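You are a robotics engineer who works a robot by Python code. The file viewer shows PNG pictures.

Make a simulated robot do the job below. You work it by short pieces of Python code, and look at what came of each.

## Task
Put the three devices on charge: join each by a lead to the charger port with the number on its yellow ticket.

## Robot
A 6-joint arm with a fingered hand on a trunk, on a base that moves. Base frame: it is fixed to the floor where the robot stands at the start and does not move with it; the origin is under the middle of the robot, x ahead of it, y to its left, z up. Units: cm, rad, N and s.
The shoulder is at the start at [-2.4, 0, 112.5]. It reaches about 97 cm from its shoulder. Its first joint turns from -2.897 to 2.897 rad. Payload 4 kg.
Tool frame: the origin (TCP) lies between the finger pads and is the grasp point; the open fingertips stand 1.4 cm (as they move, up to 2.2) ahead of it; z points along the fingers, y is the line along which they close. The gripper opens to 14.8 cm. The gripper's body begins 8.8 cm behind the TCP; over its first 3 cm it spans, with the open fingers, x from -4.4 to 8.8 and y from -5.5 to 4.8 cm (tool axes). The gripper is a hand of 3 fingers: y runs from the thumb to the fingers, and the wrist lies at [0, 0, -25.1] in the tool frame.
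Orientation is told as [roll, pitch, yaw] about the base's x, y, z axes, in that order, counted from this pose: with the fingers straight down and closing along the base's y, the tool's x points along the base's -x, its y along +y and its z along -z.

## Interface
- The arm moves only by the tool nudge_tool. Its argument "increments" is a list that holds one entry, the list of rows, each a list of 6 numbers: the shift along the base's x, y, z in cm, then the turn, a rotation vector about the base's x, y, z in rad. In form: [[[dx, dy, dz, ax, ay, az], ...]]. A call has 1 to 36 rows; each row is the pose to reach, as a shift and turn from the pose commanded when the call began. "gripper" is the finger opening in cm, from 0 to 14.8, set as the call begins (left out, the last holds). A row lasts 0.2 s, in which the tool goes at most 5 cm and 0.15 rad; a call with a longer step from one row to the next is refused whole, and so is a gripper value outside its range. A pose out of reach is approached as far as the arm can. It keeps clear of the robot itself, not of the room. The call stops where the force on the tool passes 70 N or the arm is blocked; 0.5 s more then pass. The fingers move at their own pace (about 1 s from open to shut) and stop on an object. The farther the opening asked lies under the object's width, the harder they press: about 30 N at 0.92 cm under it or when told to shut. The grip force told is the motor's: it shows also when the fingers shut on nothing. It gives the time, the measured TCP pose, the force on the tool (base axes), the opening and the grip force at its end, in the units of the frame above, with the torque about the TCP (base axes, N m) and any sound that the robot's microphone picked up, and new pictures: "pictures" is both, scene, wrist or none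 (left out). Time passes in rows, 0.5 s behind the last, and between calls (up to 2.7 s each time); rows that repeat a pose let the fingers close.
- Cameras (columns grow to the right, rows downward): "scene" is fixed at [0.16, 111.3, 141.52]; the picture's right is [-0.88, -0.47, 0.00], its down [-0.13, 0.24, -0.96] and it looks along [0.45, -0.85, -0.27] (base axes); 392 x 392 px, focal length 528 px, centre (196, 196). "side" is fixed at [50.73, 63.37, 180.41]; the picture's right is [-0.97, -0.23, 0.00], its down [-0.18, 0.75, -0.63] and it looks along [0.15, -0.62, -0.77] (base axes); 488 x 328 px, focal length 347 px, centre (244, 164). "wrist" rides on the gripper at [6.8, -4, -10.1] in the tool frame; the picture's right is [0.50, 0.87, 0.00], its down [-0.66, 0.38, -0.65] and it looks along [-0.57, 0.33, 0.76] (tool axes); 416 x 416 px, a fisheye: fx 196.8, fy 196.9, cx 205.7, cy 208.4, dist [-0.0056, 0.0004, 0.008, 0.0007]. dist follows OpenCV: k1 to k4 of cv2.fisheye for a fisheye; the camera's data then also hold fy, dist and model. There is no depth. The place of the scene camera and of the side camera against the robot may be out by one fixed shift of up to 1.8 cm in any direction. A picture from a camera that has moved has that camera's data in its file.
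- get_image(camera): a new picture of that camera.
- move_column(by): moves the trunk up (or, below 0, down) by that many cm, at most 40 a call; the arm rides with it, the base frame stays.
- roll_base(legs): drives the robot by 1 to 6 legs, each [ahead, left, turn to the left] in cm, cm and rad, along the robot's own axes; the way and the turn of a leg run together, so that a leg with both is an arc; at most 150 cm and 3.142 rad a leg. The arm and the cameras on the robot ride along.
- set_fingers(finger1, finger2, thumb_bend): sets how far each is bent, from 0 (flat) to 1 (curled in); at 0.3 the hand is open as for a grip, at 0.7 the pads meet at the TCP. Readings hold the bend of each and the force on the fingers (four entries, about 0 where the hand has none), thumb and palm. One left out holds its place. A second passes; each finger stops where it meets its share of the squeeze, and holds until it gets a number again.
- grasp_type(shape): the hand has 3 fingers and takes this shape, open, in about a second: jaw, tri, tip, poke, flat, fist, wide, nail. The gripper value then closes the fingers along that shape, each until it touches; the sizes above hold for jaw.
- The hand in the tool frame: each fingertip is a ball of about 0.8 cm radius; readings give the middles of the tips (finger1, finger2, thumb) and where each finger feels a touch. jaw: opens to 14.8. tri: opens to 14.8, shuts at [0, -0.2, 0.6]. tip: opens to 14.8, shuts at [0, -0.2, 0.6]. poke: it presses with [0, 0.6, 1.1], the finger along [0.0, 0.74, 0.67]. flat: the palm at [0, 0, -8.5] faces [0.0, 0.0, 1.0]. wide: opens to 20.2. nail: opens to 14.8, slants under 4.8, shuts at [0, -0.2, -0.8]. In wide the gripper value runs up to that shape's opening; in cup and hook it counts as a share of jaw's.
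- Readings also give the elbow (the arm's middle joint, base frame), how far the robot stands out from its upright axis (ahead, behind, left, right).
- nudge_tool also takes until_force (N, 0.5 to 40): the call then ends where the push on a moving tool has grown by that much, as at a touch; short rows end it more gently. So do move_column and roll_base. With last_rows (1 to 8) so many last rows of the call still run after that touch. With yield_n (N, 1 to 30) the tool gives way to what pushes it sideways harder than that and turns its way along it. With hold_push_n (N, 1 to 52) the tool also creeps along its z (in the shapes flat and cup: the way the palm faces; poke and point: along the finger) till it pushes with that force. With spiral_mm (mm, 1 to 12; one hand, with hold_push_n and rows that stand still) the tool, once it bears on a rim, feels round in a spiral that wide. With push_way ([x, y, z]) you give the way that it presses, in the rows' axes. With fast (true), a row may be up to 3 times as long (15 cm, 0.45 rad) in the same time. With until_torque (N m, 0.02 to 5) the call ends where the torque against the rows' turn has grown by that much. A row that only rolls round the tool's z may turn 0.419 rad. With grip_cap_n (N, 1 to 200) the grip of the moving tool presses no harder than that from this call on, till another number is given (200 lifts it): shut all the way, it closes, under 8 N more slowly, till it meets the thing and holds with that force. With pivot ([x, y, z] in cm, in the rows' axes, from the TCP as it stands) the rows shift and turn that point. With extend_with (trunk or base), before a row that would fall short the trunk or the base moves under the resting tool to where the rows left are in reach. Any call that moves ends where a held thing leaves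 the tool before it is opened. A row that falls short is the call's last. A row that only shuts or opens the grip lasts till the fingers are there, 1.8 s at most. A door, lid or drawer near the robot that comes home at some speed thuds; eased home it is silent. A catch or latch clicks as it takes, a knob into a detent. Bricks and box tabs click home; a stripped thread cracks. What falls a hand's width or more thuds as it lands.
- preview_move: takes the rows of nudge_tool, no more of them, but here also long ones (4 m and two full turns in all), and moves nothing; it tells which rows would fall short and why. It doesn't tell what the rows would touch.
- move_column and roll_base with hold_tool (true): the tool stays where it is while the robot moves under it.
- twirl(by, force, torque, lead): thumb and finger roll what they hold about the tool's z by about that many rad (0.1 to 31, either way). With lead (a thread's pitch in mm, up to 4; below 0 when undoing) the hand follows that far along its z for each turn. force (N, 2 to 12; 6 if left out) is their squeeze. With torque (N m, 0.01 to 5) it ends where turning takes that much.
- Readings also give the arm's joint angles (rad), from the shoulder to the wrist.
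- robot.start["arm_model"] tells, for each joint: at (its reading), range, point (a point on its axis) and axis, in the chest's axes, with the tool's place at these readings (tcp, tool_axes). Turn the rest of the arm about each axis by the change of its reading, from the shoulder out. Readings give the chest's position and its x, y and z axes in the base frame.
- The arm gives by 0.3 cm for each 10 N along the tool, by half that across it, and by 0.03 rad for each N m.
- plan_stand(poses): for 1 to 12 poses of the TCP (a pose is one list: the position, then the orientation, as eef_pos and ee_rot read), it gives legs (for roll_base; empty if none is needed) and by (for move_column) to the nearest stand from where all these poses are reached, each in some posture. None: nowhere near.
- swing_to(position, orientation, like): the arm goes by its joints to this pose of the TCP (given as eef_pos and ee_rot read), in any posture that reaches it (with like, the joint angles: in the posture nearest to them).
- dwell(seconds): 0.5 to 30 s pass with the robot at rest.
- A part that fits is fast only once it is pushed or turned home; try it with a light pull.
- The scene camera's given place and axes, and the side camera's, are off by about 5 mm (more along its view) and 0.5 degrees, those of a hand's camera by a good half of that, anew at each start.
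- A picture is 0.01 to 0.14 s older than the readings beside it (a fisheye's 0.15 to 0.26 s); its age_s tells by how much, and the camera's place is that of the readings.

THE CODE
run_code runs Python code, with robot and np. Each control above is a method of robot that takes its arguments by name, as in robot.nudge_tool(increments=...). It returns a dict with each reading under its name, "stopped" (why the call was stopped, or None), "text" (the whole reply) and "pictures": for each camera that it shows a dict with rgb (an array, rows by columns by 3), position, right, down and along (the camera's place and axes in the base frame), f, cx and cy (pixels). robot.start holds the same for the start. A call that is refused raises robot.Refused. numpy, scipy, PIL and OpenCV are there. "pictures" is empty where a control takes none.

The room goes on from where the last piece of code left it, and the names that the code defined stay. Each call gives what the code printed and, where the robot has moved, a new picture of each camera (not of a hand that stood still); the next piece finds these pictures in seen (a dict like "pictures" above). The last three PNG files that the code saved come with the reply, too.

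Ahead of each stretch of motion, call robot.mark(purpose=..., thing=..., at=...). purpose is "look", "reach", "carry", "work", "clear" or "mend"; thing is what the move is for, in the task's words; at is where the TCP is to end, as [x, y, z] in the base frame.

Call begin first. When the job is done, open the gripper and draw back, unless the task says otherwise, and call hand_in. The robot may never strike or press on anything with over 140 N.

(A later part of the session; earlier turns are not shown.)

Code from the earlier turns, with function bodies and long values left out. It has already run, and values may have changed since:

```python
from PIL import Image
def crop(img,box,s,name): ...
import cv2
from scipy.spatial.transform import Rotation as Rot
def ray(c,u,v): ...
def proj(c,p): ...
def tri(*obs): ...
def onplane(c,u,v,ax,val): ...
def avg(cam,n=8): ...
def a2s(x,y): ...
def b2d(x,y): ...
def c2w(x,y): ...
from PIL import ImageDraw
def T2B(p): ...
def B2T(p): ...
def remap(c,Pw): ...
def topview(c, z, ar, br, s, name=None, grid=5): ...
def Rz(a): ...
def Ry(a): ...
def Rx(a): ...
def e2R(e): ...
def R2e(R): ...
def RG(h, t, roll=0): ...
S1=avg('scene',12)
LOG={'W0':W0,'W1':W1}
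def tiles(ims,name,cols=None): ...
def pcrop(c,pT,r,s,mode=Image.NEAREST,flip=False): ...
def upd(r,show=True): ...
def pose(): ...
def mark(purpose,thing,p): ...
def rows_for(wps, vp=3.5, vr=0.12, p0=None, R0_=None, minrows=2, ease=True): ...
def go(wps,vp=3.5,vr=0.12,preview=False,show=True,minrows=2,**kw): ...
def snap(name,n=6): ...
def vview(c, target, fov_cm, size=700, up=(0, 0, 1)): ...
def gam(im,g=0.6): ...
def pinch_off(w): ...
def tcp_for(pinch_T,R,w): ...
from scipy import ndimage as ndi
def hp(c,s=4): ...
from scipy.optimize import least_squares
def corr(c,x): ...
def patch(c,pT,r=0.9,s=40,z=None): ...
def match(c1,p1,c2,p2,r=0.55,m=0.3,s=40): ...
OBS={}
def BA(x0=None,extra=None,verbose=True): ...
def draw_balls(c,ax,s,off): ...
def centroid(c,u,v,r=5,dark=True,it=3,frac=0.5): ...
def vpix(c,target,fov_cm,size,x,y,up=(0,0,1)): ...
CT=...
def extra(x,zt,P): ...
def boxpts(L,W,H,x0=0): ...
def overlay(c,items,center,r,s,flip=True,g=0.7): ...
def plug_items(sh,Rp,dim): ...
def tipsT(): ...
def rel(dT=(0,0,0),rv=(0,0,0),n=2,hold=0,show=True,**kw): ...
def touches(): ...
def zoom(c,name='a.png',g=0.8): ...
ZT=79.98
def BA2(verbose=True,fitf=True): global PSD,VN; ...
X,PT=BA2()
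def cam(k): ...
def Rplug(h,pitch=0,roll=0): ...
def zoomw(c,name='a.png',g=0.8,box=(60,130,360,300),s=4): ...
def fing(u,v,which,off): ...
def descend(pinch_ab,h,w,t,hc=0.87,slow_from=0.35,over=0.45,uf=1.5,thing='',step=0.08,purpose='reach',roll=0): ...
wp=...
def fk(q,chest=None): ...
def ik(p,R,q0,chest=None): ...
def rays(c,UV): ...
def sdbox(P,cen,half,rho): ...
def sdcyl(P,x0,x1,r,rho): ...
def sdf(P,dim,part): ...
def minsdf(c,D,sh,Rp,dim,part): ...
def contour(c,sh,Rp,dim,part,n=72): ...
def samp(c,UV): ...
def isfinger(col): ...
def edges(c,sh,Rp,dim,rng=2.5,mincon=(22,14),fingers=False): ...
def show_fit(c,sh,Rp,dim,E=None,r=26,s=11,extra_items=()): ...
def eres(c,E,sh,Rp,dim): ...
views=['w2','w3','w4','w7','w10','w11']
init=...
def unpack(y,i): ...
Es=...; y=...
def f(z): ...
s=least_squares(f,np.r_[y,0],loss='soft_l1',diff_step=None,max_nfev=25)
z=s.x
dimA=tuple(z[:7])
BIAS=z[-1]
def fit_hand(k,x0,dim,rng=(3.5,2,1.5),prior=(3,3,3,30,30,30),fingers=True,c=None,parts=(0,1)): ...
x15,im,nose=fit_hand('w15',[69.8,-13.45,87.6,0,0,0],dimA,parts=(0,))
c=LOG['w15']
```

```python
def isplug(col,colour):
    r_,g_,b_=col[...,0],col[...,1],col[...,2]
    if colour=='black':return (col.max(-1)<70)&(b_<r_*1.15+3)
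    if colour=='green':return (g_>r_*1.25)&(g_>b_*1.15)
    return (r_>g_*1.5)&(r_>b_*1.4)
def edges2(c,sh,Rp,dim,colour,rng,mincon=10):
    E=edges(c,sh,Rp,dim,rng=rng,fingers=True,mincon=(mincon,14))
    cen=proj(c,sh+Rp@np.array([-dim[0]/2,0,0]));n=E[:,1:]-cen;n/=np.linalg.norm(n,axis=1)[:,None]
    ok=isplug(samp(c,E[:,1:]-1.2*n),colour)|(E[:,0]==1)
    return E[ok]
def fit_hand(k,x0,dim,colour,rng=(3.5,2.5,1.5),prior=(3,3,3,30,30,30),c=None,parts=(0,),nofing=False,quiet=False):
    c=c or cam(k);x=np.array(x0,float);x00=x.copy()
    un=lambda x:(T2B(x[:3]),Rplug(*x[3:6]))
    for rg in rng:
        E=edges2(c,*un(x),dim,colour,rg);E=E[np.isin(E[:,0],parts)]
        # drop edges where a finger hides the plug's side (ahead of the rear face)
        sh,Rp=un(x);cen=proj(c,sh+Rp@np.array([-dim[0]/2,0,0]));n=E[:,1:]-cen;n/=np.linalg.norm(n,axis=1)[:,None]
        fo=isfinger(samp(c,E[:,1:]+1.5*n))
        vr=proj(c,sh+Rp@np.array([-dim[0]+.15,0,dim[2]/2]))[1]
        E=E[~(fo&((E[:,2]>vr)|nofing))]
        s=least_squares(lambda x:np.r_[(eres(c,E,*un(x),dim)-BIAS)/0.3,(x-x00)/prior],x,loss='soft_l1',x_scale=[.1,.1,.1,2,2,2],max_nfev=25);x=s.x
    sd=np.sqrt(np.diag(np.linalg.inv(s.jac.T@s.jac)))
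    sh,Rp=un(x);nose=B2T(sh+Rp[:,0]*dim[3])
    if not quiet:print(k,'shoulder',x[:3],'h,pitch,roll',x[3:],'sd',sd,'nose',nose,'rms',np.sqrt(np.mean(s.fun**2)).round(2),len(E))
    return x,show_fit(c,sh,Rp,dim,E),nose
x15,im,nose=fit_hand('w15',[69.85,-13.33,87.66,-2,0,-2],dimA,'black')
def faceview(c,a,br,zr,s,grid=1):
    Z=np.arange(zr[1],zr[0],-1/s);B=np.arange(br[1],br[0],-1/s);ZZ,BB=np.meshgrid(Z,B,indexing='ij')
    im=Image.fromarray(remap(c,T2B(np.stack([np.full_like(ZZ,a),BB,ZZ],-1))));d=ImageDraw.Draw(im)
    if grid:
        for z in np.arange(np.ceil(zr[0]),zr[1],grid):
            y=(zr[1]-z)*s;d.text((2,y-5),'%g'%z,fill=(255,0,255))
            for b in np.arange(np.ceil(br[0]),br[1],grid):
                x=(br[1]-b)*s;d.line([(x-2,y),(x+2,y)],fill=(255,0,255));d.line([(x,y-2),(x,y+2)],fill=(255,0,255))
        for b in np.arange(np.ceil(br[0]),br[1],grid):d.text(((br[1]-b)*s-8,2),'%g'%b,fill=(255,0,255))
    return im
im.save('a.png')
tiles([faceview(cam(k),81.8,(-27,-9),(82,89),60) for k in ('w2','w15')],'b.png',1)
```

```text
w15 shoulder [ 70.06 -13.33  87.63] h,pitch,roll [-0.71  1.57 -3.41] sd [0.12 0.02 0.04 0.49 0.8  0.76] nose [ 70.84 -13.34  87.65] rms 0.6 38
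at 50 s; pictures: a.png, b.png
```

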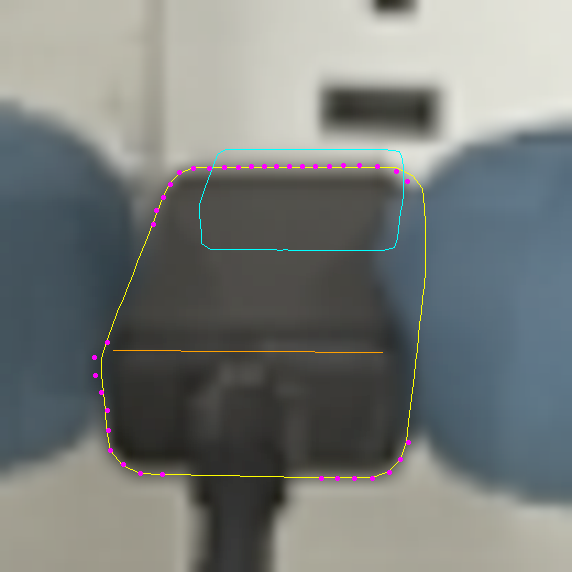

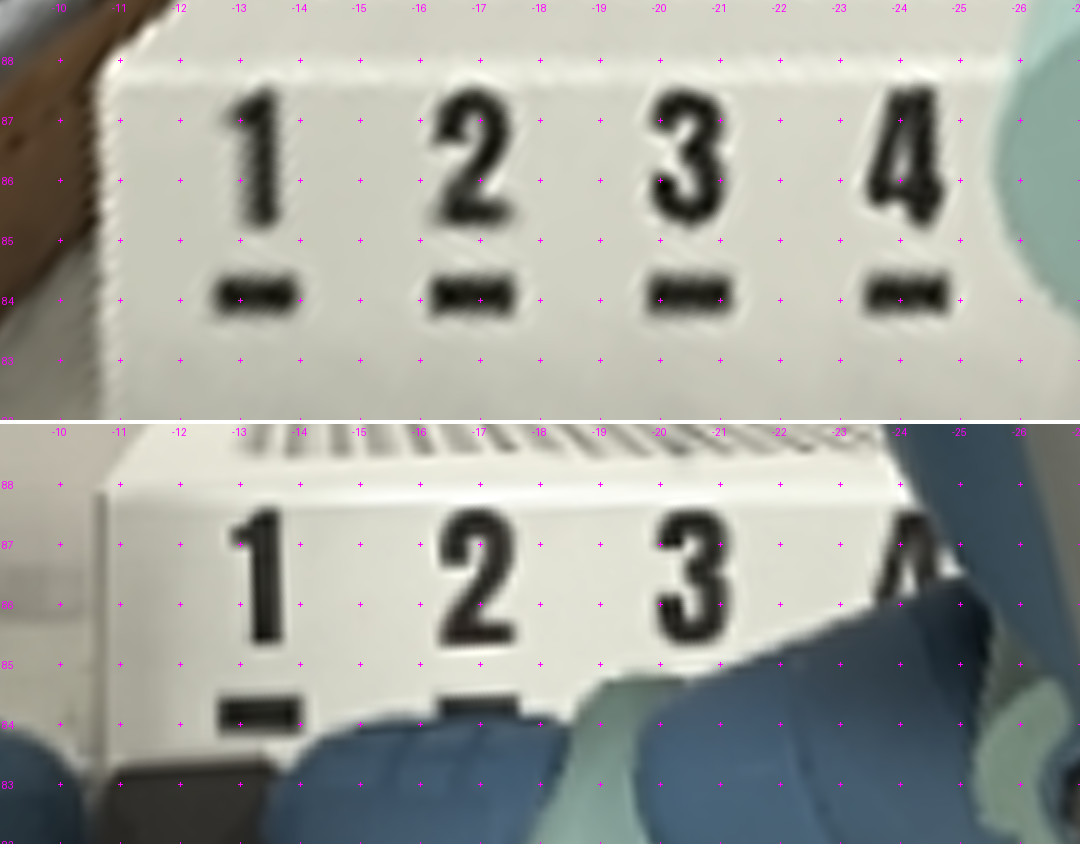

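```python
r=upd(robot.set_fingers(finger2=0.0))
def move_plug(x,dim,nose_to,hpr=(0,0,0),via=None,vp=2.0,vr=0.06,k=None,**kw):
    # rigid move that takes the plug from pose x to the nose place and angles asked
    p,R=pose()
    if k is not None:
        c=cam(k);ct=corr(CT,X);Mc=np.stack([c['right'],c['down'],c['along']],1);Mt=np.stack([ct['right'],ct['down'],ct['along']],1)
        R=Rot.from_matrix(Mc@Mt.T).as_matrix();p=c['position']-R@ct['position']
    sh,Rp=T2B(x[:3]),Rplug(*x[3:6]);nose=sh+Rp[:,0]*dim[3]
    dR=Rplug(*hpr)@Rp.T
    w=[(T2B(n)+dR@(p-nose),dR@R) for n in (via or [])+[nose_to]]
    rows=rows_for(w,vp,vr,p0=p,R0_=R)
    return rows,w[-1][0]
rows,pe=move_plug(x15,dimA,(79.6,-13.33,84.25),via=[(74.5,-13.33,85.9)],k='w15')
mark('carry','black lead, USB-A plug to port 1',pe)
r=upd(robot.nudge_tool(increments=[rows+[rows[-1]]]));print(tipsT(),touches())
c=snap('w16',10)
x16,im,nose=fit_hand('w16',[78.8,-13.33,84.25,0,0,0],dimA,'black')
tiles([im,faceview(cam('w16'),81.7,(-19,-9.5),(82,89),60)],'a.png')
```

```text
t 50.8 stop None TCP_T [ 69.55 -13.14  87.58] rot [0.246, -0.409, -0.134] F_T [ 0.69 -0.13 -0.8 ] tq [0.01, 0.01, 0.02]
   bend [0.72, 0.16, 0.55] ff [4.9, 0.0, 0.1, 0.0, 5.0, 0.1] tips [[1.25, 0.84, -0.96], [-8.61, 4.94, -0.62], [0.05, -1.77, -0.97]] gf 4.9 q [-0.016, 0.087, 0.0, 1.96, 0.093, 0.407, -1.223]
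    {'mean force': [-0.01, -0.07, 0.01], 'touch': [[0.99, 0.12, -0.37], None, [0.25, -1.25, -0.87]]}
t 52.6 stop None TCP_T [ 78.42 -13.23  84.17] rot [0.297, -0.353, -0.138] F_T [-0.34  0.86 -0.3 ] tq [0.01, -0.01, 0.03]
   bend [0.72, 0.15, 0.55] ff [4.9, 0.0, 0.1, 0.1, 5.0, 0.0] tips [[1.25, 0.84, -0.96], [-8.7, 4.96, -0.58], [0.05, -1.77, -0.97]] gf 5.2 q [0.019, 0.347, 0.0, 1.642, 0.258, 0.506, -1.377]
    {'touch': [[0.99, 0.19, -0.39], None, [0.25, -1.15, -0.79]], "joints allow a turn about the tool's z of": [4.363, -1.571]}
[[ 77.25 -12.05  84.83]
 [ 87.15 -12.54  89.06]
 [ 77.35 -14.91  84.54]] [[77.49, -12.68, 84.23], None, [77.48, -14.24, 84.48]]
w16 shoulder [ 78.87 -13.14  84.19] h,pitch,roll [ 1.45 -0.64  1.22] sd [0.11 0.03 0.04 0.46 0.75 0.73] nose [ 79.65 -13.12  84.18] rms 0.73 41
at 53 s; pictures: scene, wrist, side, a.png
```

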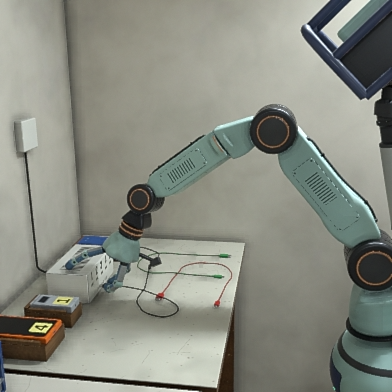

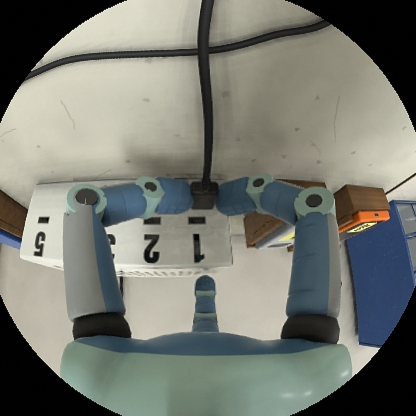

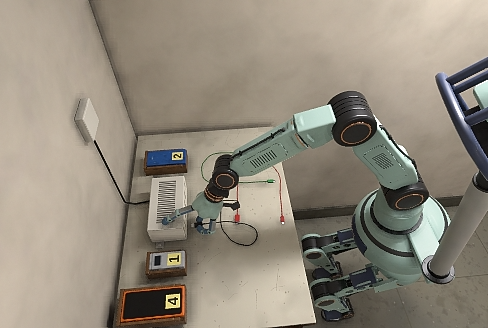

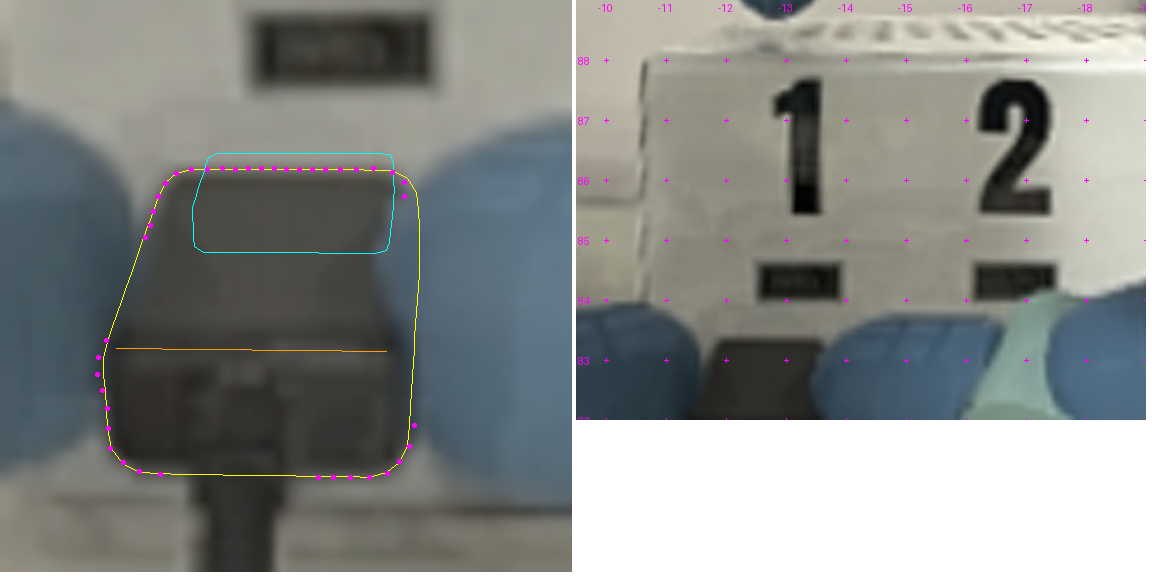

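```python
def fpatch(c,pT,rb,rz,s=50):
    gb=np.arange(-int(rb*s),int(rb*s)+1)/s;gz=np.arange(-int(rz*s),int(rz*s)+1)/s;ZZ,BB=np.meshgrid(gz,gb,indexing='ij')
    return remap(c,T2B(np.stack([np.full_like(ZZ,pT[0]),pT[1]+BB,pT[2]+ZZ],-1))).astype(np.float32).mean(2)
def fmatch(c1,p1,c2,p2,rb,rz,m=0.35,s=50):
    t=ndi.gaussian_filter(fpatch(c1,p1,rb,rz,s),3);I=ndi.gaussian_filter(fpatch(c2,p2,rb+m,rz+m,s),3)
    M=cv2.matchTemplate(I,t,cv2.TM_CCOEFF_NORMED);i,j=np.unravel_index(M.argmax(),M.shape)
    return np.array([p2[0],p2[1]+(j-(M.shape[1]-1)/2)/s,p2[2]+(i-(M.shape[0]-1)/2)/s]),M.max()
def slot(c,pT,rb=0.95,rz=0.5,s=50,frac=.5):
    p=np.array(pT,float)
    for _ in range(3):
        g=fpatch(c,p,rb,rz,s);bg=np.median(np.r_[g[0],g[-1],g[:,0],g[:,-1]]);lo=np.percentile(g,8)
        m=g<lo+(bg-lo)*frac;lab,n=ndi.label(m);k=np.bincount(lab[lab>0]).argmax();m=ndi.binary_fill_holes(lab==k);ii,jj=np.nonzero(m)
        p=p+[0,(jj.mean()-(g.shape[1]-1)/2)/s,(ii.mean()-(g.shape[0]-1)/2)/s]
    return p,np.array([jj.std(),ii.std()])*np.sqrt(12)/s
AF=81.7
for i,vs in ((1,('w2','w15','w16')),(2,('w2','w16')),(3,('w2',)),(4,('w2',))):
    OBS['p%d'%i]=[o for o in OBS['p%d'%i] if o[0][0]=='W']
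    for v in vs:
        if (i,v)==(2,'w16'):continue
        p,sz=slot(cam(v),[AF,-13.25-3.6*(i-1),84.2]);print(i,v,p,sz);OBS['p%d'%i].append((v,*proj(cam(v),T2B(p))))
p5,sz=slot(cam('w16'),[AF,-27.7,84.25]);print(5,p5,sz)
for i,vs in ((1,('w2','w16')),(2,('w2','w16')),(3,('w2',))):
    p=np.array([AF,-13.3-3.6*(i-1),86.45]);OBS['d%d'%i]=[('w15',*proj(cam('w15'),T2B(p)))]
    for v in vs:
        q,sc=fmatch(cam('w15'),p,cam(v),p,0.9,1.25);print('d',i,v,q,round(sc,2));OBS['d%d'%i].append((v,*proj(cam(v),T2B(q))))
tiles([topview(hp(cam(k)),ZT,(64,83),(-26,-4),28,grid=2) for k in ('w2','w15','w16')],'a.png',2)
```

```text
1 w2 [ 81.7  -13.32  84.14] [1.29 0.56]
1 w15 [ 81.7  -13.33  84.19] [1.35 0.6 ]
1 w16 [ 81.7  -13.21  84.31] [1.36 0.6 ]
2 w2 [ 81.7  -16.91  84.15] [1.34 0.57]
3 w2 [ 81.7  -20.51  84.16] [1.33 0.57]
4 w2 [ 81.7  -24.13  84.17] [1.33 0.57]
5 [ 81.7  -27.55  84.31] [1.35 0.59]
d 1 w2 [ 81.7  -13.28  86.39] 0.97
d 1 w16 [ 81.7  -13.2   86.53] 0.98
d 2 w2 [ 81.7  -16.88  86.41] 0.98
d 2 w16 [ 81.7  -16.76  86.55] 0.96
d 3 w2 [ 81.7  -20.48  86.41] 0.99
at 53 s; pictures: a.png
```

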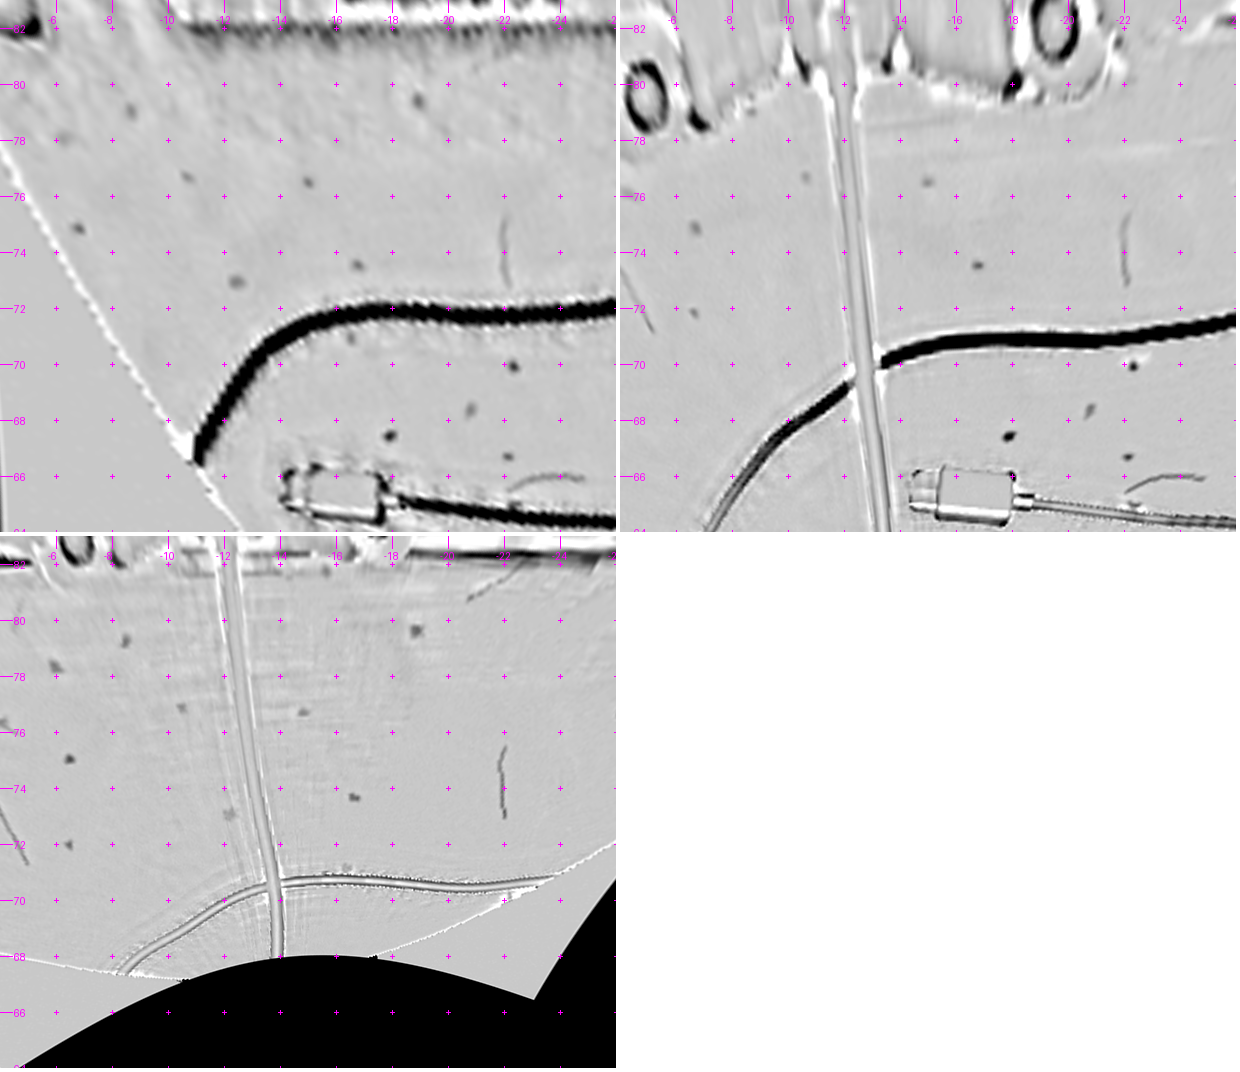

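```python
spots={'ta':((74.85,-6.75),('w2','w15','w16')),'tb':((76.65,-10.65),('w2','w15','w16')),'tc':((76.5,-15.0),('w2','w15','w16')),'td':((73.55,-16.78),('w2','w15','w16')),
'te':((79.4,-18.95),('w2','w16')),'tf':((79.1,-8.65),('w2','w16')),'tg':((69.9,-22.35),('w2','w15')),'th':((67.43,-17.9),('w2','w15')),'ti':((68.35,-20.8),('w2','w15')),'tj':((71.9,-6.6),('w15','w16'))}
for n,(ab,vs) in spots.items():
    p=np.array([*ab,ZT]);OBS[n]=[(vs[0],*proj(cam(vs[0]),T2B(p)))]
    for v in vs[1:]:
        q,sc=match(cam(vs[0]),p,cam(v),p,r=0.5,m=0.4);print(n,v,(q-p)[:2],round(sc,2),end=' | ')
        if sc>0.7:OBS[n].append((v,*proj(cam(v),T2B(q))))
print()
X,PT=BA2()
for v in VN:print(v,VN[v][:3],np.degrees(VN[v][3:6]))
for n in ('p1','p2','p3','p4','d1','d2','d3'):print(n,B2T(PT[n]),PSD[n])
x16,im,nose=fit_hand('w16',x16,dimA,'black')
AF=np.mean([B2T(PT[n])[0] for n in ('p1','d1','d2')]);print(AF,slot(cam('w16'),[AF,-13.3,84.2]),slot(cam('w16'),[AF,-27.7,84.2]))
```

```text
ta w15 [0.  0.1] 0.96 | ta w16 [0.2  0.33] 0.92 | tb w15 [-0.03  0.03] 0.95 | tb w16 [0.17 0.2 ] 0.91 | tc w15 [0.   0.03] 0.95 | tc w16 [0.25 0.15] 0.86 | td w15 [0. 0.] 0.94 | td w16 [0.15 0.12] 0.92 | te w16 [0.2 0.1] 0.88 | tf w16 [0.22 0.18] 0.88 | tg w15 [-0.03  0.  ] 0.85 | th w15 [-0.03  0.05] 0.96 | ti w15 [0.   0.02] 0.96 | tj w16 [0.12 0.17] 0.94 | 
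dt [-0.   -0.3   0.13] [0.04 0.07 0.07] drot deg [-0.55  0.29 -0.28] [0.11 0.12 0.12] f 0.0021 rms 0.49
W0 [-0.  0.  0.] [-0.02 -0.03  0.01]
W1 [ 0.01  0.   -0.  ] [-0.02  0.08  0.  ]
w15 [0.03 0.03 0.03] [-0.05  0.08  0.01]
w16 [-0.03 -0.05 -0.02] [ 0.05 -0.03 -0.03]
w2 [-0.01 -0.01 -0.01] [ 0.01 -0.05  0.06]
w3 [-0.04  0.06 -0.05] [-0.08  0.03 -0.36]
w4 [ 0.07 -0.01  0.03] [ 0.04  0.03 -0.02]
w5 [ 0.04 -0.05 -0.03] [0.05 0.   0.01]
w7 [-0.02  0.02  0.11] [-0.02 -0.07  0.02]
p1 [ 81.67 -13.25  84.23] [0.17 0.1  0.08]
p2 [ 81.58 -16.88  84.27] [0.39 0.34 0.33]
p3 [ 81.95 -20.34  84.05] [0.41 0.3  0.33]
p4 [ 81.78 -24.03  84.17] [0.43 0.26 0.34]
d1 [ 81.65 -13.23  86.47] [0.16 0.1  0.07]
d2 [ 81.67 -16.81  86.48] [0.15 0.07 0.06]
d3 [ 81.67 -20.41  86.48] [0.16 0.08 0.08]
w16 shoulder [ 78.79 -13.17  84.13] h,pitch,roll [ 1.74 -0.6   1.26] sd [0.11 0.03 0.04 0.52 0.77 0.73] nose [ 79.57 -13.15  84.13] rms 0.71 39
81.66135547876205 (array([ 81.66, -13.25,  84.23]), array([1.36, 0.6 ])) (array([ 81.66, -27.62,  84.23]), array([1.35, 0.59]))
at 53 s; pictures: none, as the robot has not moved
```

```python
P1=np.array([81.66,-13.25,84.23])
xx=x16.copy();xx[3:]*=0.6
rows,pe=move_plug(xx,dimA,P1-[0.45,0,0],k='w16',vp=0.6)
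mark('work','black lead, USB-A plug into port 1',pe+T2B([1.3,0,0]))
r=upd(robot.nudge_tool(increments=[rows+[rows[-1]]]));print(tipsT(),touches())
c=snap('w17',10)
def relocate(k,ref,pts,rb=0.9,rz=1.25,a=None):
    # shift of this picture's face features against the reference picture
    out=[]
    for p in pts:
        q,sc=fmatch(cam(ref),p,cam(k),p,rb,rz);out.append(q-p);print('  ',p,(q-p)[1:],round(sc,2))
    return np.mean(out,0)
x17,im,nose=fit_hand('w17',[80.4,-13.25,84.23,1,0,0.5],dimA,'black')
d=relocate('w17','w16',[np.array([81.66,-13.23,86.47]),np.array([81.66,-16.81,86.47])])
print('port seen at',P1+d,'nose-port',nose-P1-d)
tiles([im,faceview(cam('w17'),81.66,(-19,-9.5),(82,89),60)],'a.png')
```

```text
t 54.0 stop None TCP_T [ 79.95 -12.93  84.22] rot [0.28, -0.365, -0.15] F_T [-0.38  0.13 -0.2 ] tq [0.01, -0.01, -0.01]
   bend [0.72, 0.15, 0.55] ff [4.9, 0.0, 0.0, 0.1, 5.0, 0.1] tips [[1.25, 0.84, -0.96], [-8.7, 4.96, -0.58], [0.05, -1.77, -0.97]] gf 4.7 q [0.005, 0.38, 0.0, 1.581, 0.187, 0.522, -1.293]
    {'touch': [[0.94, 0.16, -0.46], None, [0.33, -1.16, -0.94]], "joints allow a turn about the tool's z of": [4.189, -1.745]}
[[ 78.8  -11.72  84.85]
 [ 88.67 -12.3   89.13]
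 [ 78.85 -14.58  84.62]] [[79.03, -12.42, 84.34], None, [78.85, -13.91, 84.65]]
w17 shoulder [ 80.35 -13.21  84.08] h,pitch,roll [ 0.45 -0.79 -0.33] sd [0.11 0.02 0.04 0.47 0.73 0.92] nose [ 81.13 -13.2   84.07] rms 0.81 36
   [ 81.66 -13.23  86.47] [-0.06 -0.16] 0.97
   [ 81.66 -16.81  86.47] [-0.06 -0.18] 0.98
port seen at [ 81.66 -13.31  84.06] nose-port [-0.53  0.11  0.01]
at 54 s; pictures: scene, wrist, side, a.png
```

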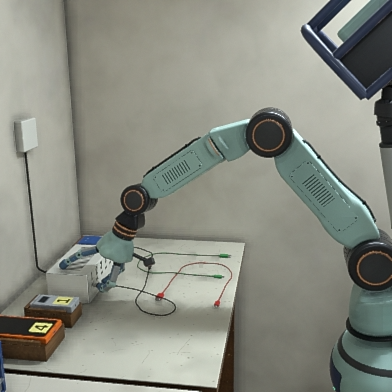

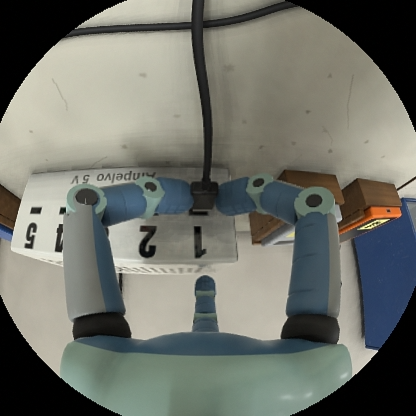

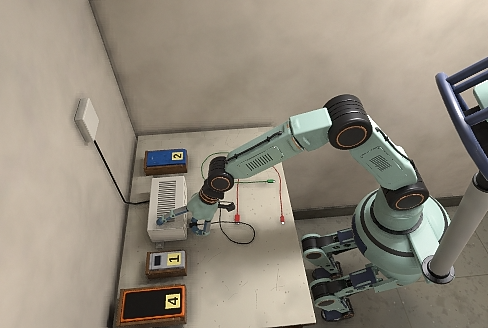

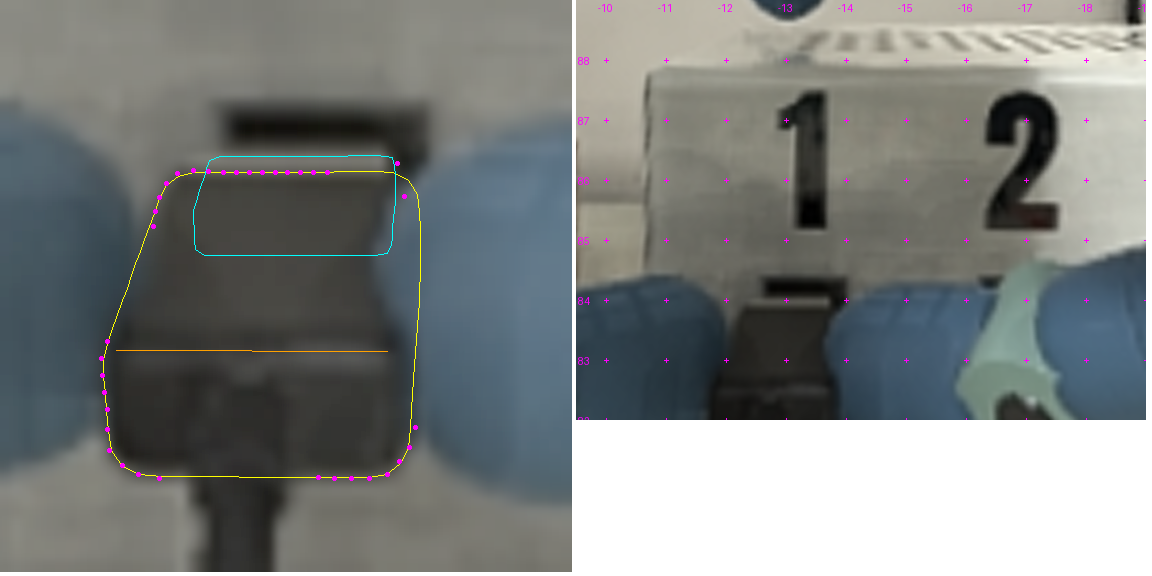

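```python
dimA=(2.49,1.57,0.84,0.80,1.2,0.45,0.21)
def push(lat=(0,0),dist=1.5,fast=0.3,step=0.1,uf=4.0,**kw):
    xs=np.r_[fast/2,fast,np.arange(fast+step,dist+1e-6,step)]
    rows=[list(T2B([x,lat[0]*min(1,(i+1)/1.5),lat[1]*min(1,(i+1)/1.5)]).round(4))+[0,0,0] for i,x in enumerate(xs)]
    rows=[[float(v) for v in q] for q in rows]
    r=upd(robot.nudge_tool(increments=[rows],until_force=uf,**kw));print(tipsT(),touches())
    for l in r['text'].split('\n'):
        if 'sound' in l or 'heard' in l or 'click' in l:print(l)
    return r
r=push(lat=(-0.12,0),dist=1.6,fast=0.24,uf=3.5)
c=snap('w18',10)
x18,im,nose=fit_hand('w18',x17+[1,-.1,0,0,0,0],dimA,'black')
d=relocate('w18','w16',[np.array([81.66,-13.23,86.47]),np.array([81.66,-16.81,86.47])])
print('port seen at',P1+d,'nose-port',nose-P1-d)
zoom(c,'b.png');im.save('a.png')
```

```text
t 56.3 stop stopped in row 9: the force on the tool changed by as much as was asked; the commanded pose now lies on the row's line, as far along as the tool got TCP_T [ 80.56 -13.26  84.18] rot [0.28, -0.365, -0.15] F_T [-0.25  0.19  1.7 ] tq [-0.02, -0.02, 0.0]
   bend [0.72, 0.15, 0.55] ff [5.0, 0.0, 0.1, 0.1, 5.2, 0.0] tips [[1.31, 0.72, -0.89], [-8.7, 4.96, -0.58], [-0.04, -1.84, -0.94]] gf 5.3 q [0.01, 0.396, 0.0, 1.553, 0.188, 0.534, -1.297]
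    {'touch': [[1.13, 0.19, -0.34], None, [0.3, -1.23, -0.8]], "joints allow a turn about the tool's z of": [4.189, -1.745], 'stopped in row 9': "the force on the tool changed by as much as was asked; the commanded pose now lies on the row's line, as far along as the tool got"}
[[ 79.35 -12.12  84.7 ]
 [ 89.29 -12.63  89.09]
 [ 79.53 -15.01  84.56]] [[79.55, -12.63, 84.13], None, [79.53, -14.3, 84.47]]
w18 shoulder [ 80.84 -13.45  84.29] h,pitch,roll [ 2.76  1.39 -1.1 ] sd [0.08 0.02 0.03 0.49 0.65 0.78] nose [ 81.64 -13.41  84.31] rms 1.29 44
   [ 81.66 -13.23  86.47] [-0.1   0.02] 0.95
   [ 81.66 -16.81  86.47] [-0.1  0. ] 0.98
port seen at [ 81.66 -13.35  84.24] nose-port [-0.02 -0.06  0.07]
at 56 s; pictures: scene, wrist, side, b.png, a.png
```

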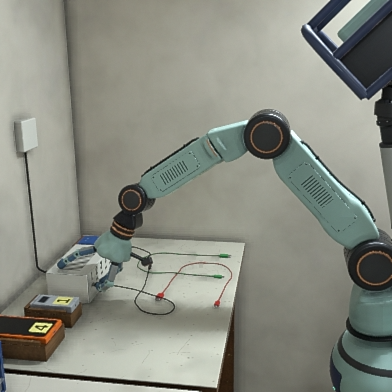

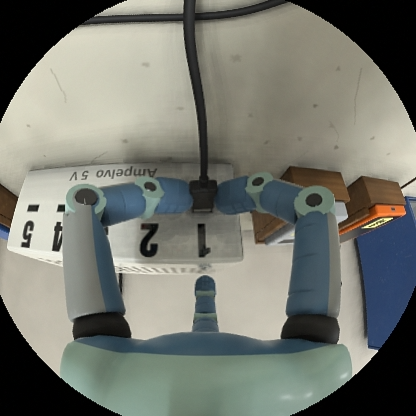

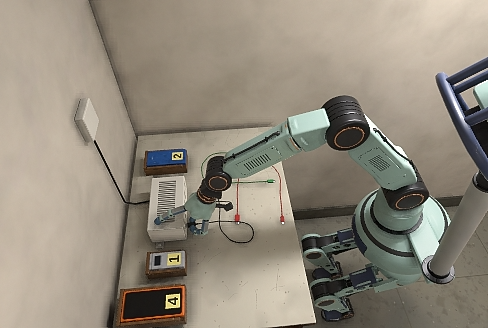

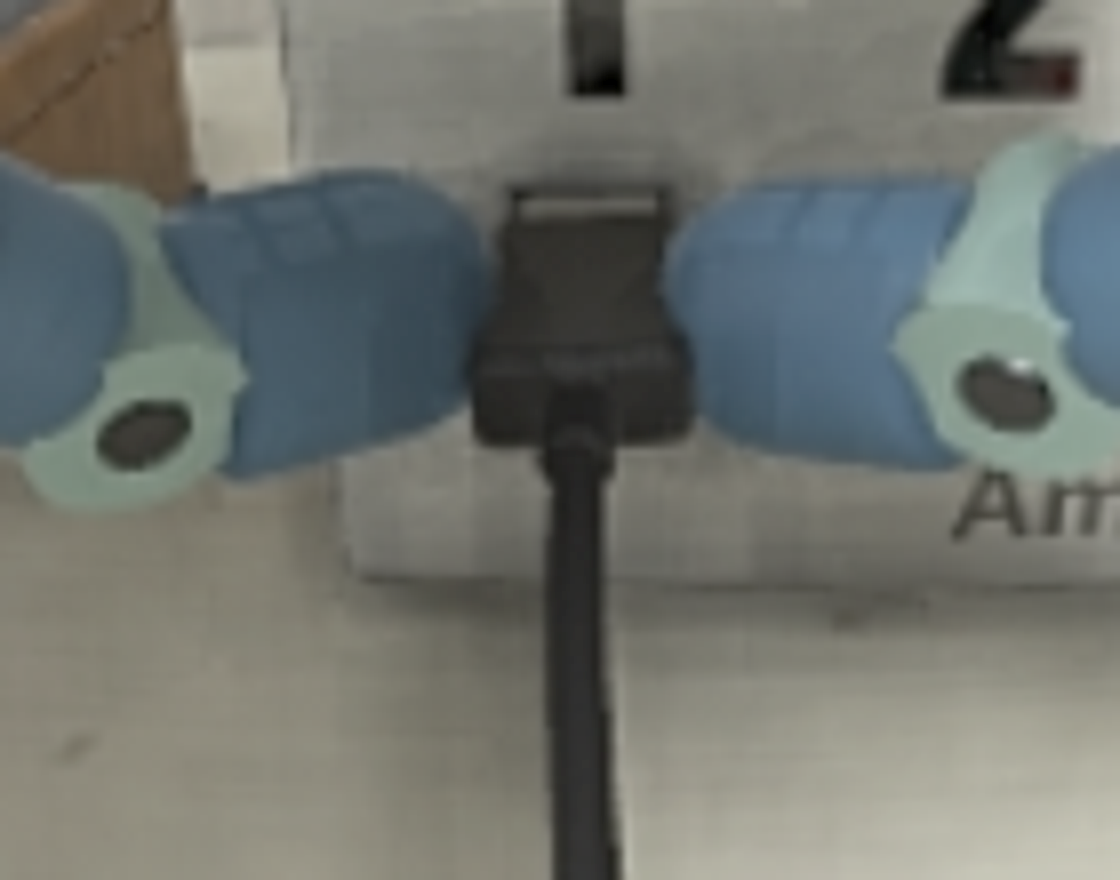

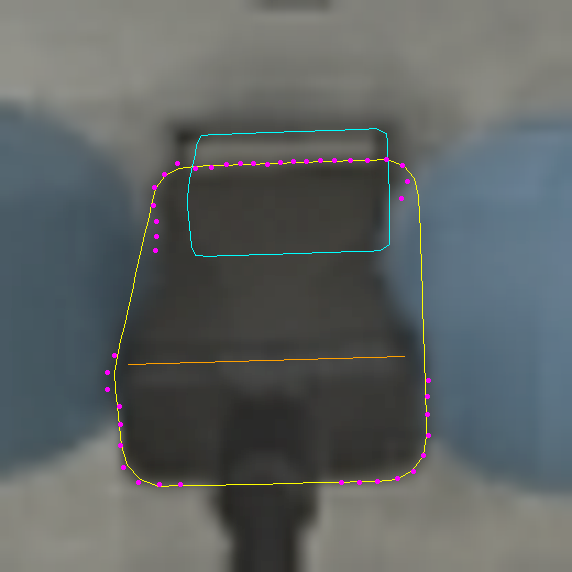

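```python
r=push(lat=(0,0.06),dist=1.2,fast=0.12,step=0.08,uf=7.5);print(r['text'])
c=snap('w19',10)
def check(k,x0,dim,colour,P,ref='w16',pts=None):
    x,im,nose=fit_hand(k,x0,dim,colour)
    d=relocate(k,ref,pts or [np.array([81.66,-13.23,86.47]),np.array([81.66,-16.81,86.47])])
    print('port seen at',P+d,'nose-port',nose-P-d)
    zoom(LOG[k],'b.png');im.save('a.png');return x
x19=check('w19',x18+[0.4,0,0,0,0,0],dimA,'black',P1)
```

```text
t 59.7 stop None TCP_T [ 81.66 -13.18  84.2 ] rot [0.282, -0.363, -0.152] F_T [-3.75  1.08 -0.4 ] tq [0.0, 0.01, -0.03]
   bend [0.72, 0.15, 0.55] ff [5.8, 0.0, 0.0, 0.1, 4.4, 0.0] tips [[1.31, 0.72, -0.89], [-8.7, 4.96, -0.58], [0.05, -1.77, -0.86]] gf 5.1 q [0.009, 0.422, 0.0, 1.504, 0.182, 0.559, -1.285]
    {'touch': [[1.17, 0.0, -0.3], None, [0.3, -1.4, -0.75]], "joints allow a turn about the tool's z of": [4.189, -1.745]}
[[ 80.45 -12.04  84.72]
 [ 90.39 -12.57  89.1 ]
 [ 80.61 -14.81  84.49]] [[80.56, -12.69, 84.05], None, [80.59, -14.36, 84.4]]
t: 59.7
eef_pos: [81.49, 14.2, 84.2]
ee_rot: [0.282, -0.363, -0.152]
contact_force: [-3.9, -0.2, -0.4]
wrist_torque: [0.0, 0.01, -0.03]
gripper_width: 1.33
gripper_force: 5.1
shape: fingers
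bend: [0.72, 0.15, 0.55]
finger forces: [5.8, 0.0, 0.0, 0.1, 4.4, 0.0]
fingertips: [[1.31, 0.72, -0.89], [-8.7, 4.96, -0.58], [0.05, -1.77, -0.86]]
touch: [[1.17, 0.0, -0.3], -, [0.3, -1.4, -0.75]]
joint angles: [0.009, 0.422, 0.0, 1.504, 0.182, 0.559, -1.285]
elbow: [42.38, -0.85, 122.29]
joints allow a turn about the tool's z of: [4.189, -1.745]
trunk travel left (down, up): [-9.7, 22.0]
robot x, y, heading: [21.29, -8.08, 0.327]
stands out: [74.0, 31.8, 34.8, 26.0]
chest position: [15.51, -9.98, 95.25]
chest axes: [[0.9245, 0.3135, -0.2168], [-0.3212, 0.947, -0.0001], [0.2053, 0.0697, 0.9762]]
w19 shoulder [ 81.5  -13.25  83.86] h,pitch,roll [ 4.75 -8.64 -3.34] sd [0.09 0.07 0.04 1.71 0.62 1.  ] nose [ 82.28 -13.19  83.74] rms 1.53 40
   [ 81.66 -13.23  86.47] [ 0.02 -0.04] 0.91
   [ 81.66 -16.81  86.47] [ 0.02 -0.02] 0.97
port seen at [ 81.66 -13.23  84.2 ] nose-port [ 0.62  0.04 -0.46]
at 60 s; pictures: scene, wrist, side, b.png, a.png
```

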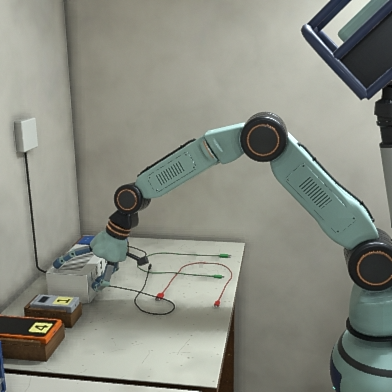

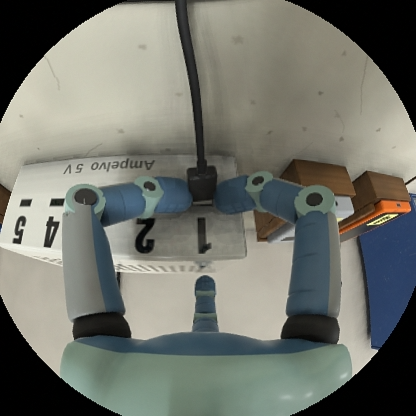

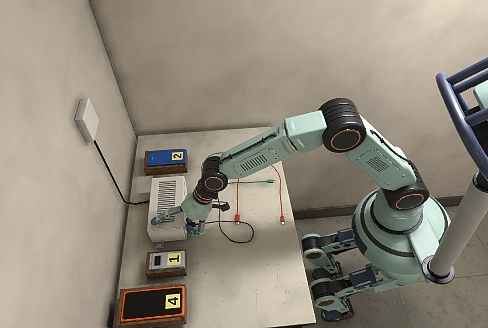

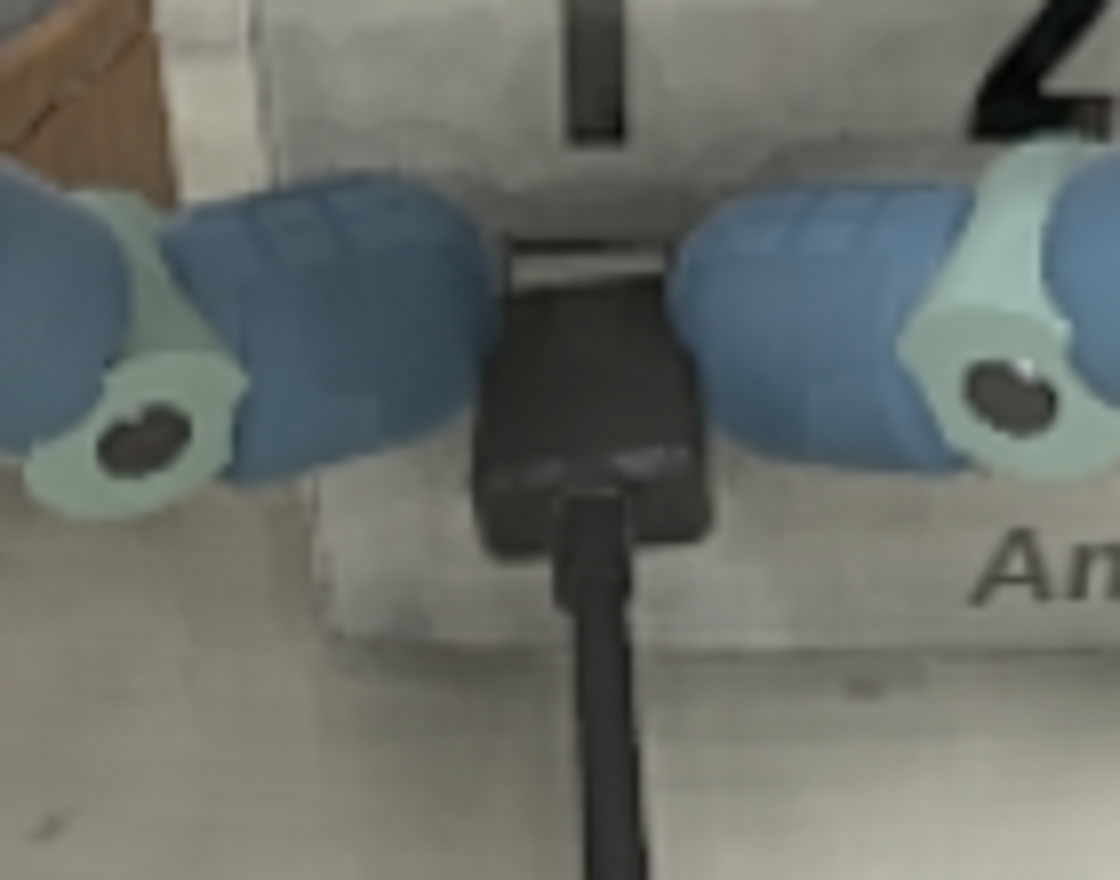

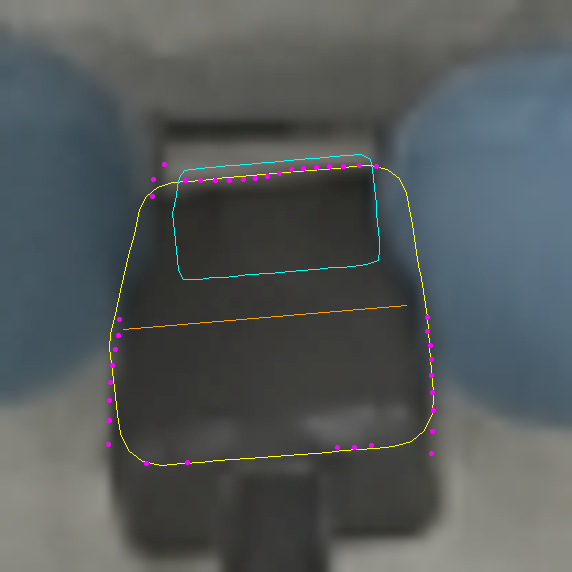

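```python
def stretch(im,lo=0,hi=120):
    a=np.array(im).astype(float);return Image.fromarray(np.clip((a-lo)/(hi-lo)*255,0,255).astype(np.uint8))
c19=snap('w19b',30)
ims=[stretch(faceview(cam('w16'),81.66,(-14.4,-12.1),(83.5,85),220,grid=0)),stretch(faceview(cam('w16'),81.66,(-28.8,-26.5),(83.5,85),220,grid=0)),
 stretch(faceview(cam('w15'),81.66,(-14.4,-12.1),(83.5,85),220,grid=0)),stretch(faceview(cam('w19b'),81.66,(-28.8,-26.5),(83.5,85),220,grid=0))]
tiles(ims,'a.png',2)
tiles([pcrop(cam('w15'),(65.4,-15.5,80.4),26,12,Image.BICUBIC,flip=True),pcrop(cam('w10'),(51.6,-46.2,80.4),18,17,Image.BICUBIC,flip=True),pcrop(S1,(65.4,-15.5,79.4),12,25,Image.BICUBIC)],'b.png',2)
```

```text
at 60 s; pictures: a.png, b.png
```

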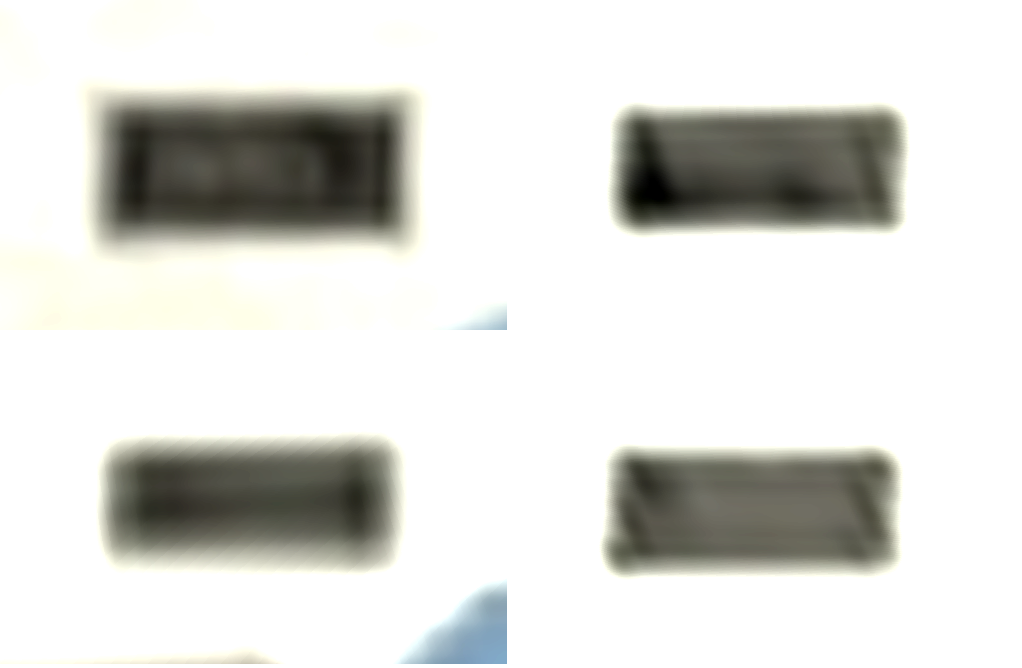

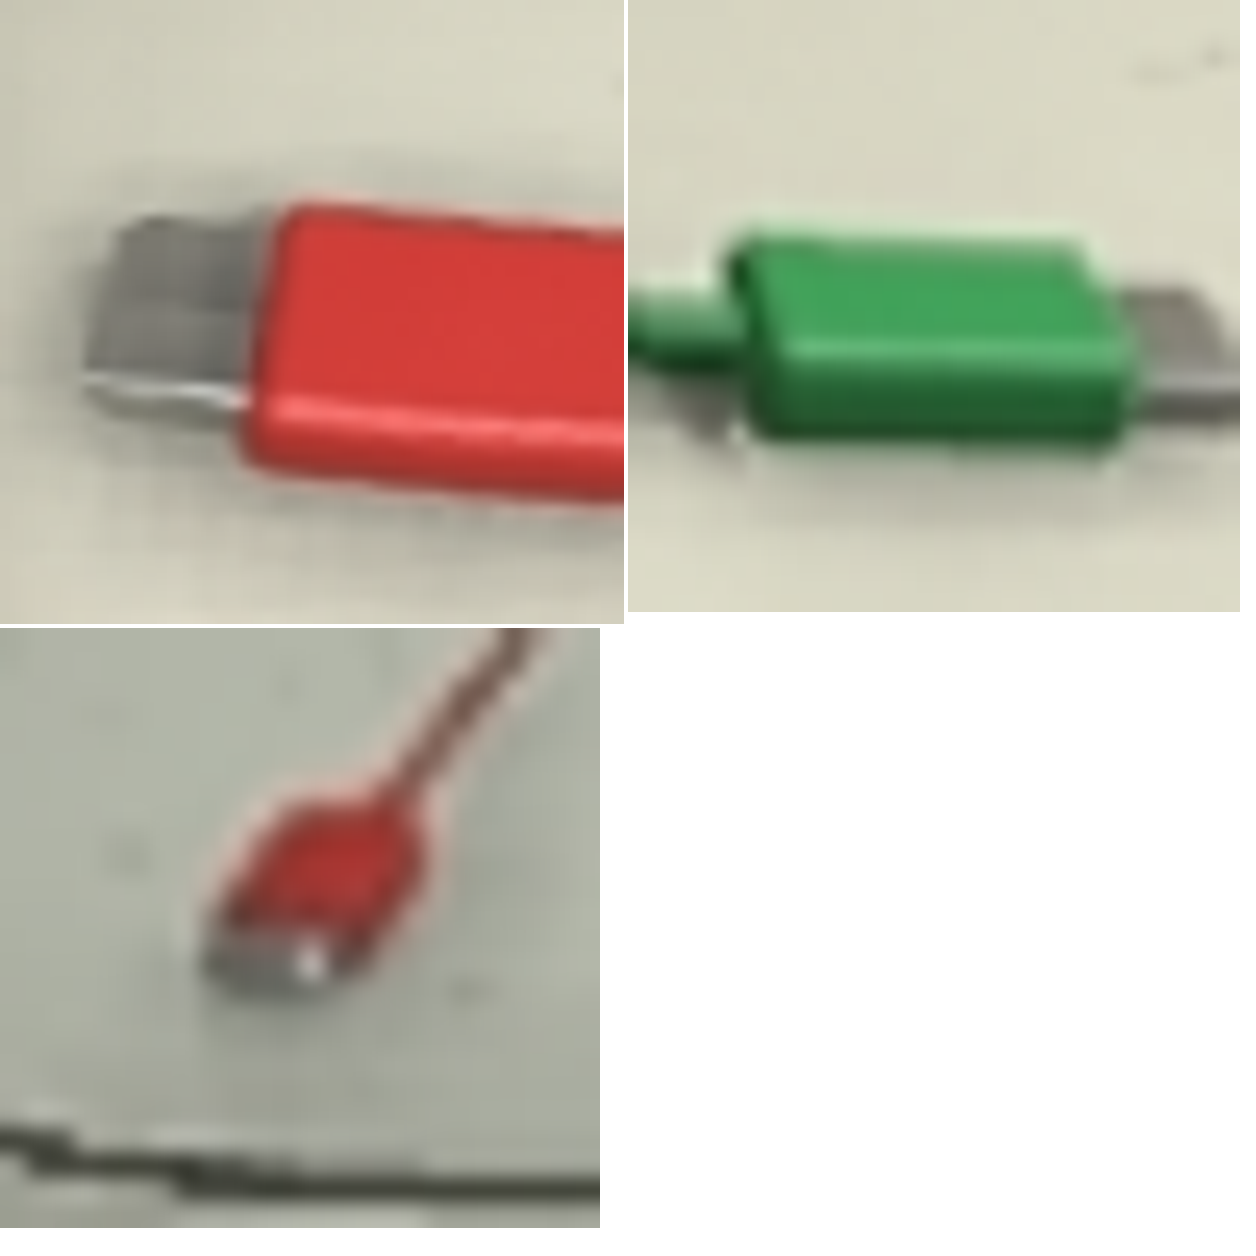

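```python
x19,im,nose=fit_hand('w19b',[80.9,-13.3,84.1,3,6,-3],dimA,'black',rng=(3,2,1.5),nofing=True)
x18,im2,nose=fit_hand('w18',[80.9,-13.4,84.3,2,1,-1],dimA,'black',rng=(2,1.5,1.2))
tiles([im,im2],'a.png')
S=avg('scene',10);D=avg('side',10)
tiles([pcrop(S,(80,-13,84),24,12,Image.BICUBIC),pcrop(D,(80,-13,84),24,12,Image.BICUBIC)],'b.png')
```

```text
w19b shoulder [ 81.04 -13.23  84.12] h,pitch,roll [ 6.68  5.61 -5.32] sd [0.05 0.05 0.03 1.27 0.58 1.11] nose [ 81.83 -13.13  84.2 ] rms 0.59 41
w18 shoulder [ 80.83 -13.44  84.3 ] h,pitch,roll [ 2.92  1.3  -1.13] sd [0.08 0.02 0.03 0.48 0.64 0.78] nose [ 81.63 -13.4   84.32] rms 1.1 43
at 60 s; pictures: a.png, b.png
```

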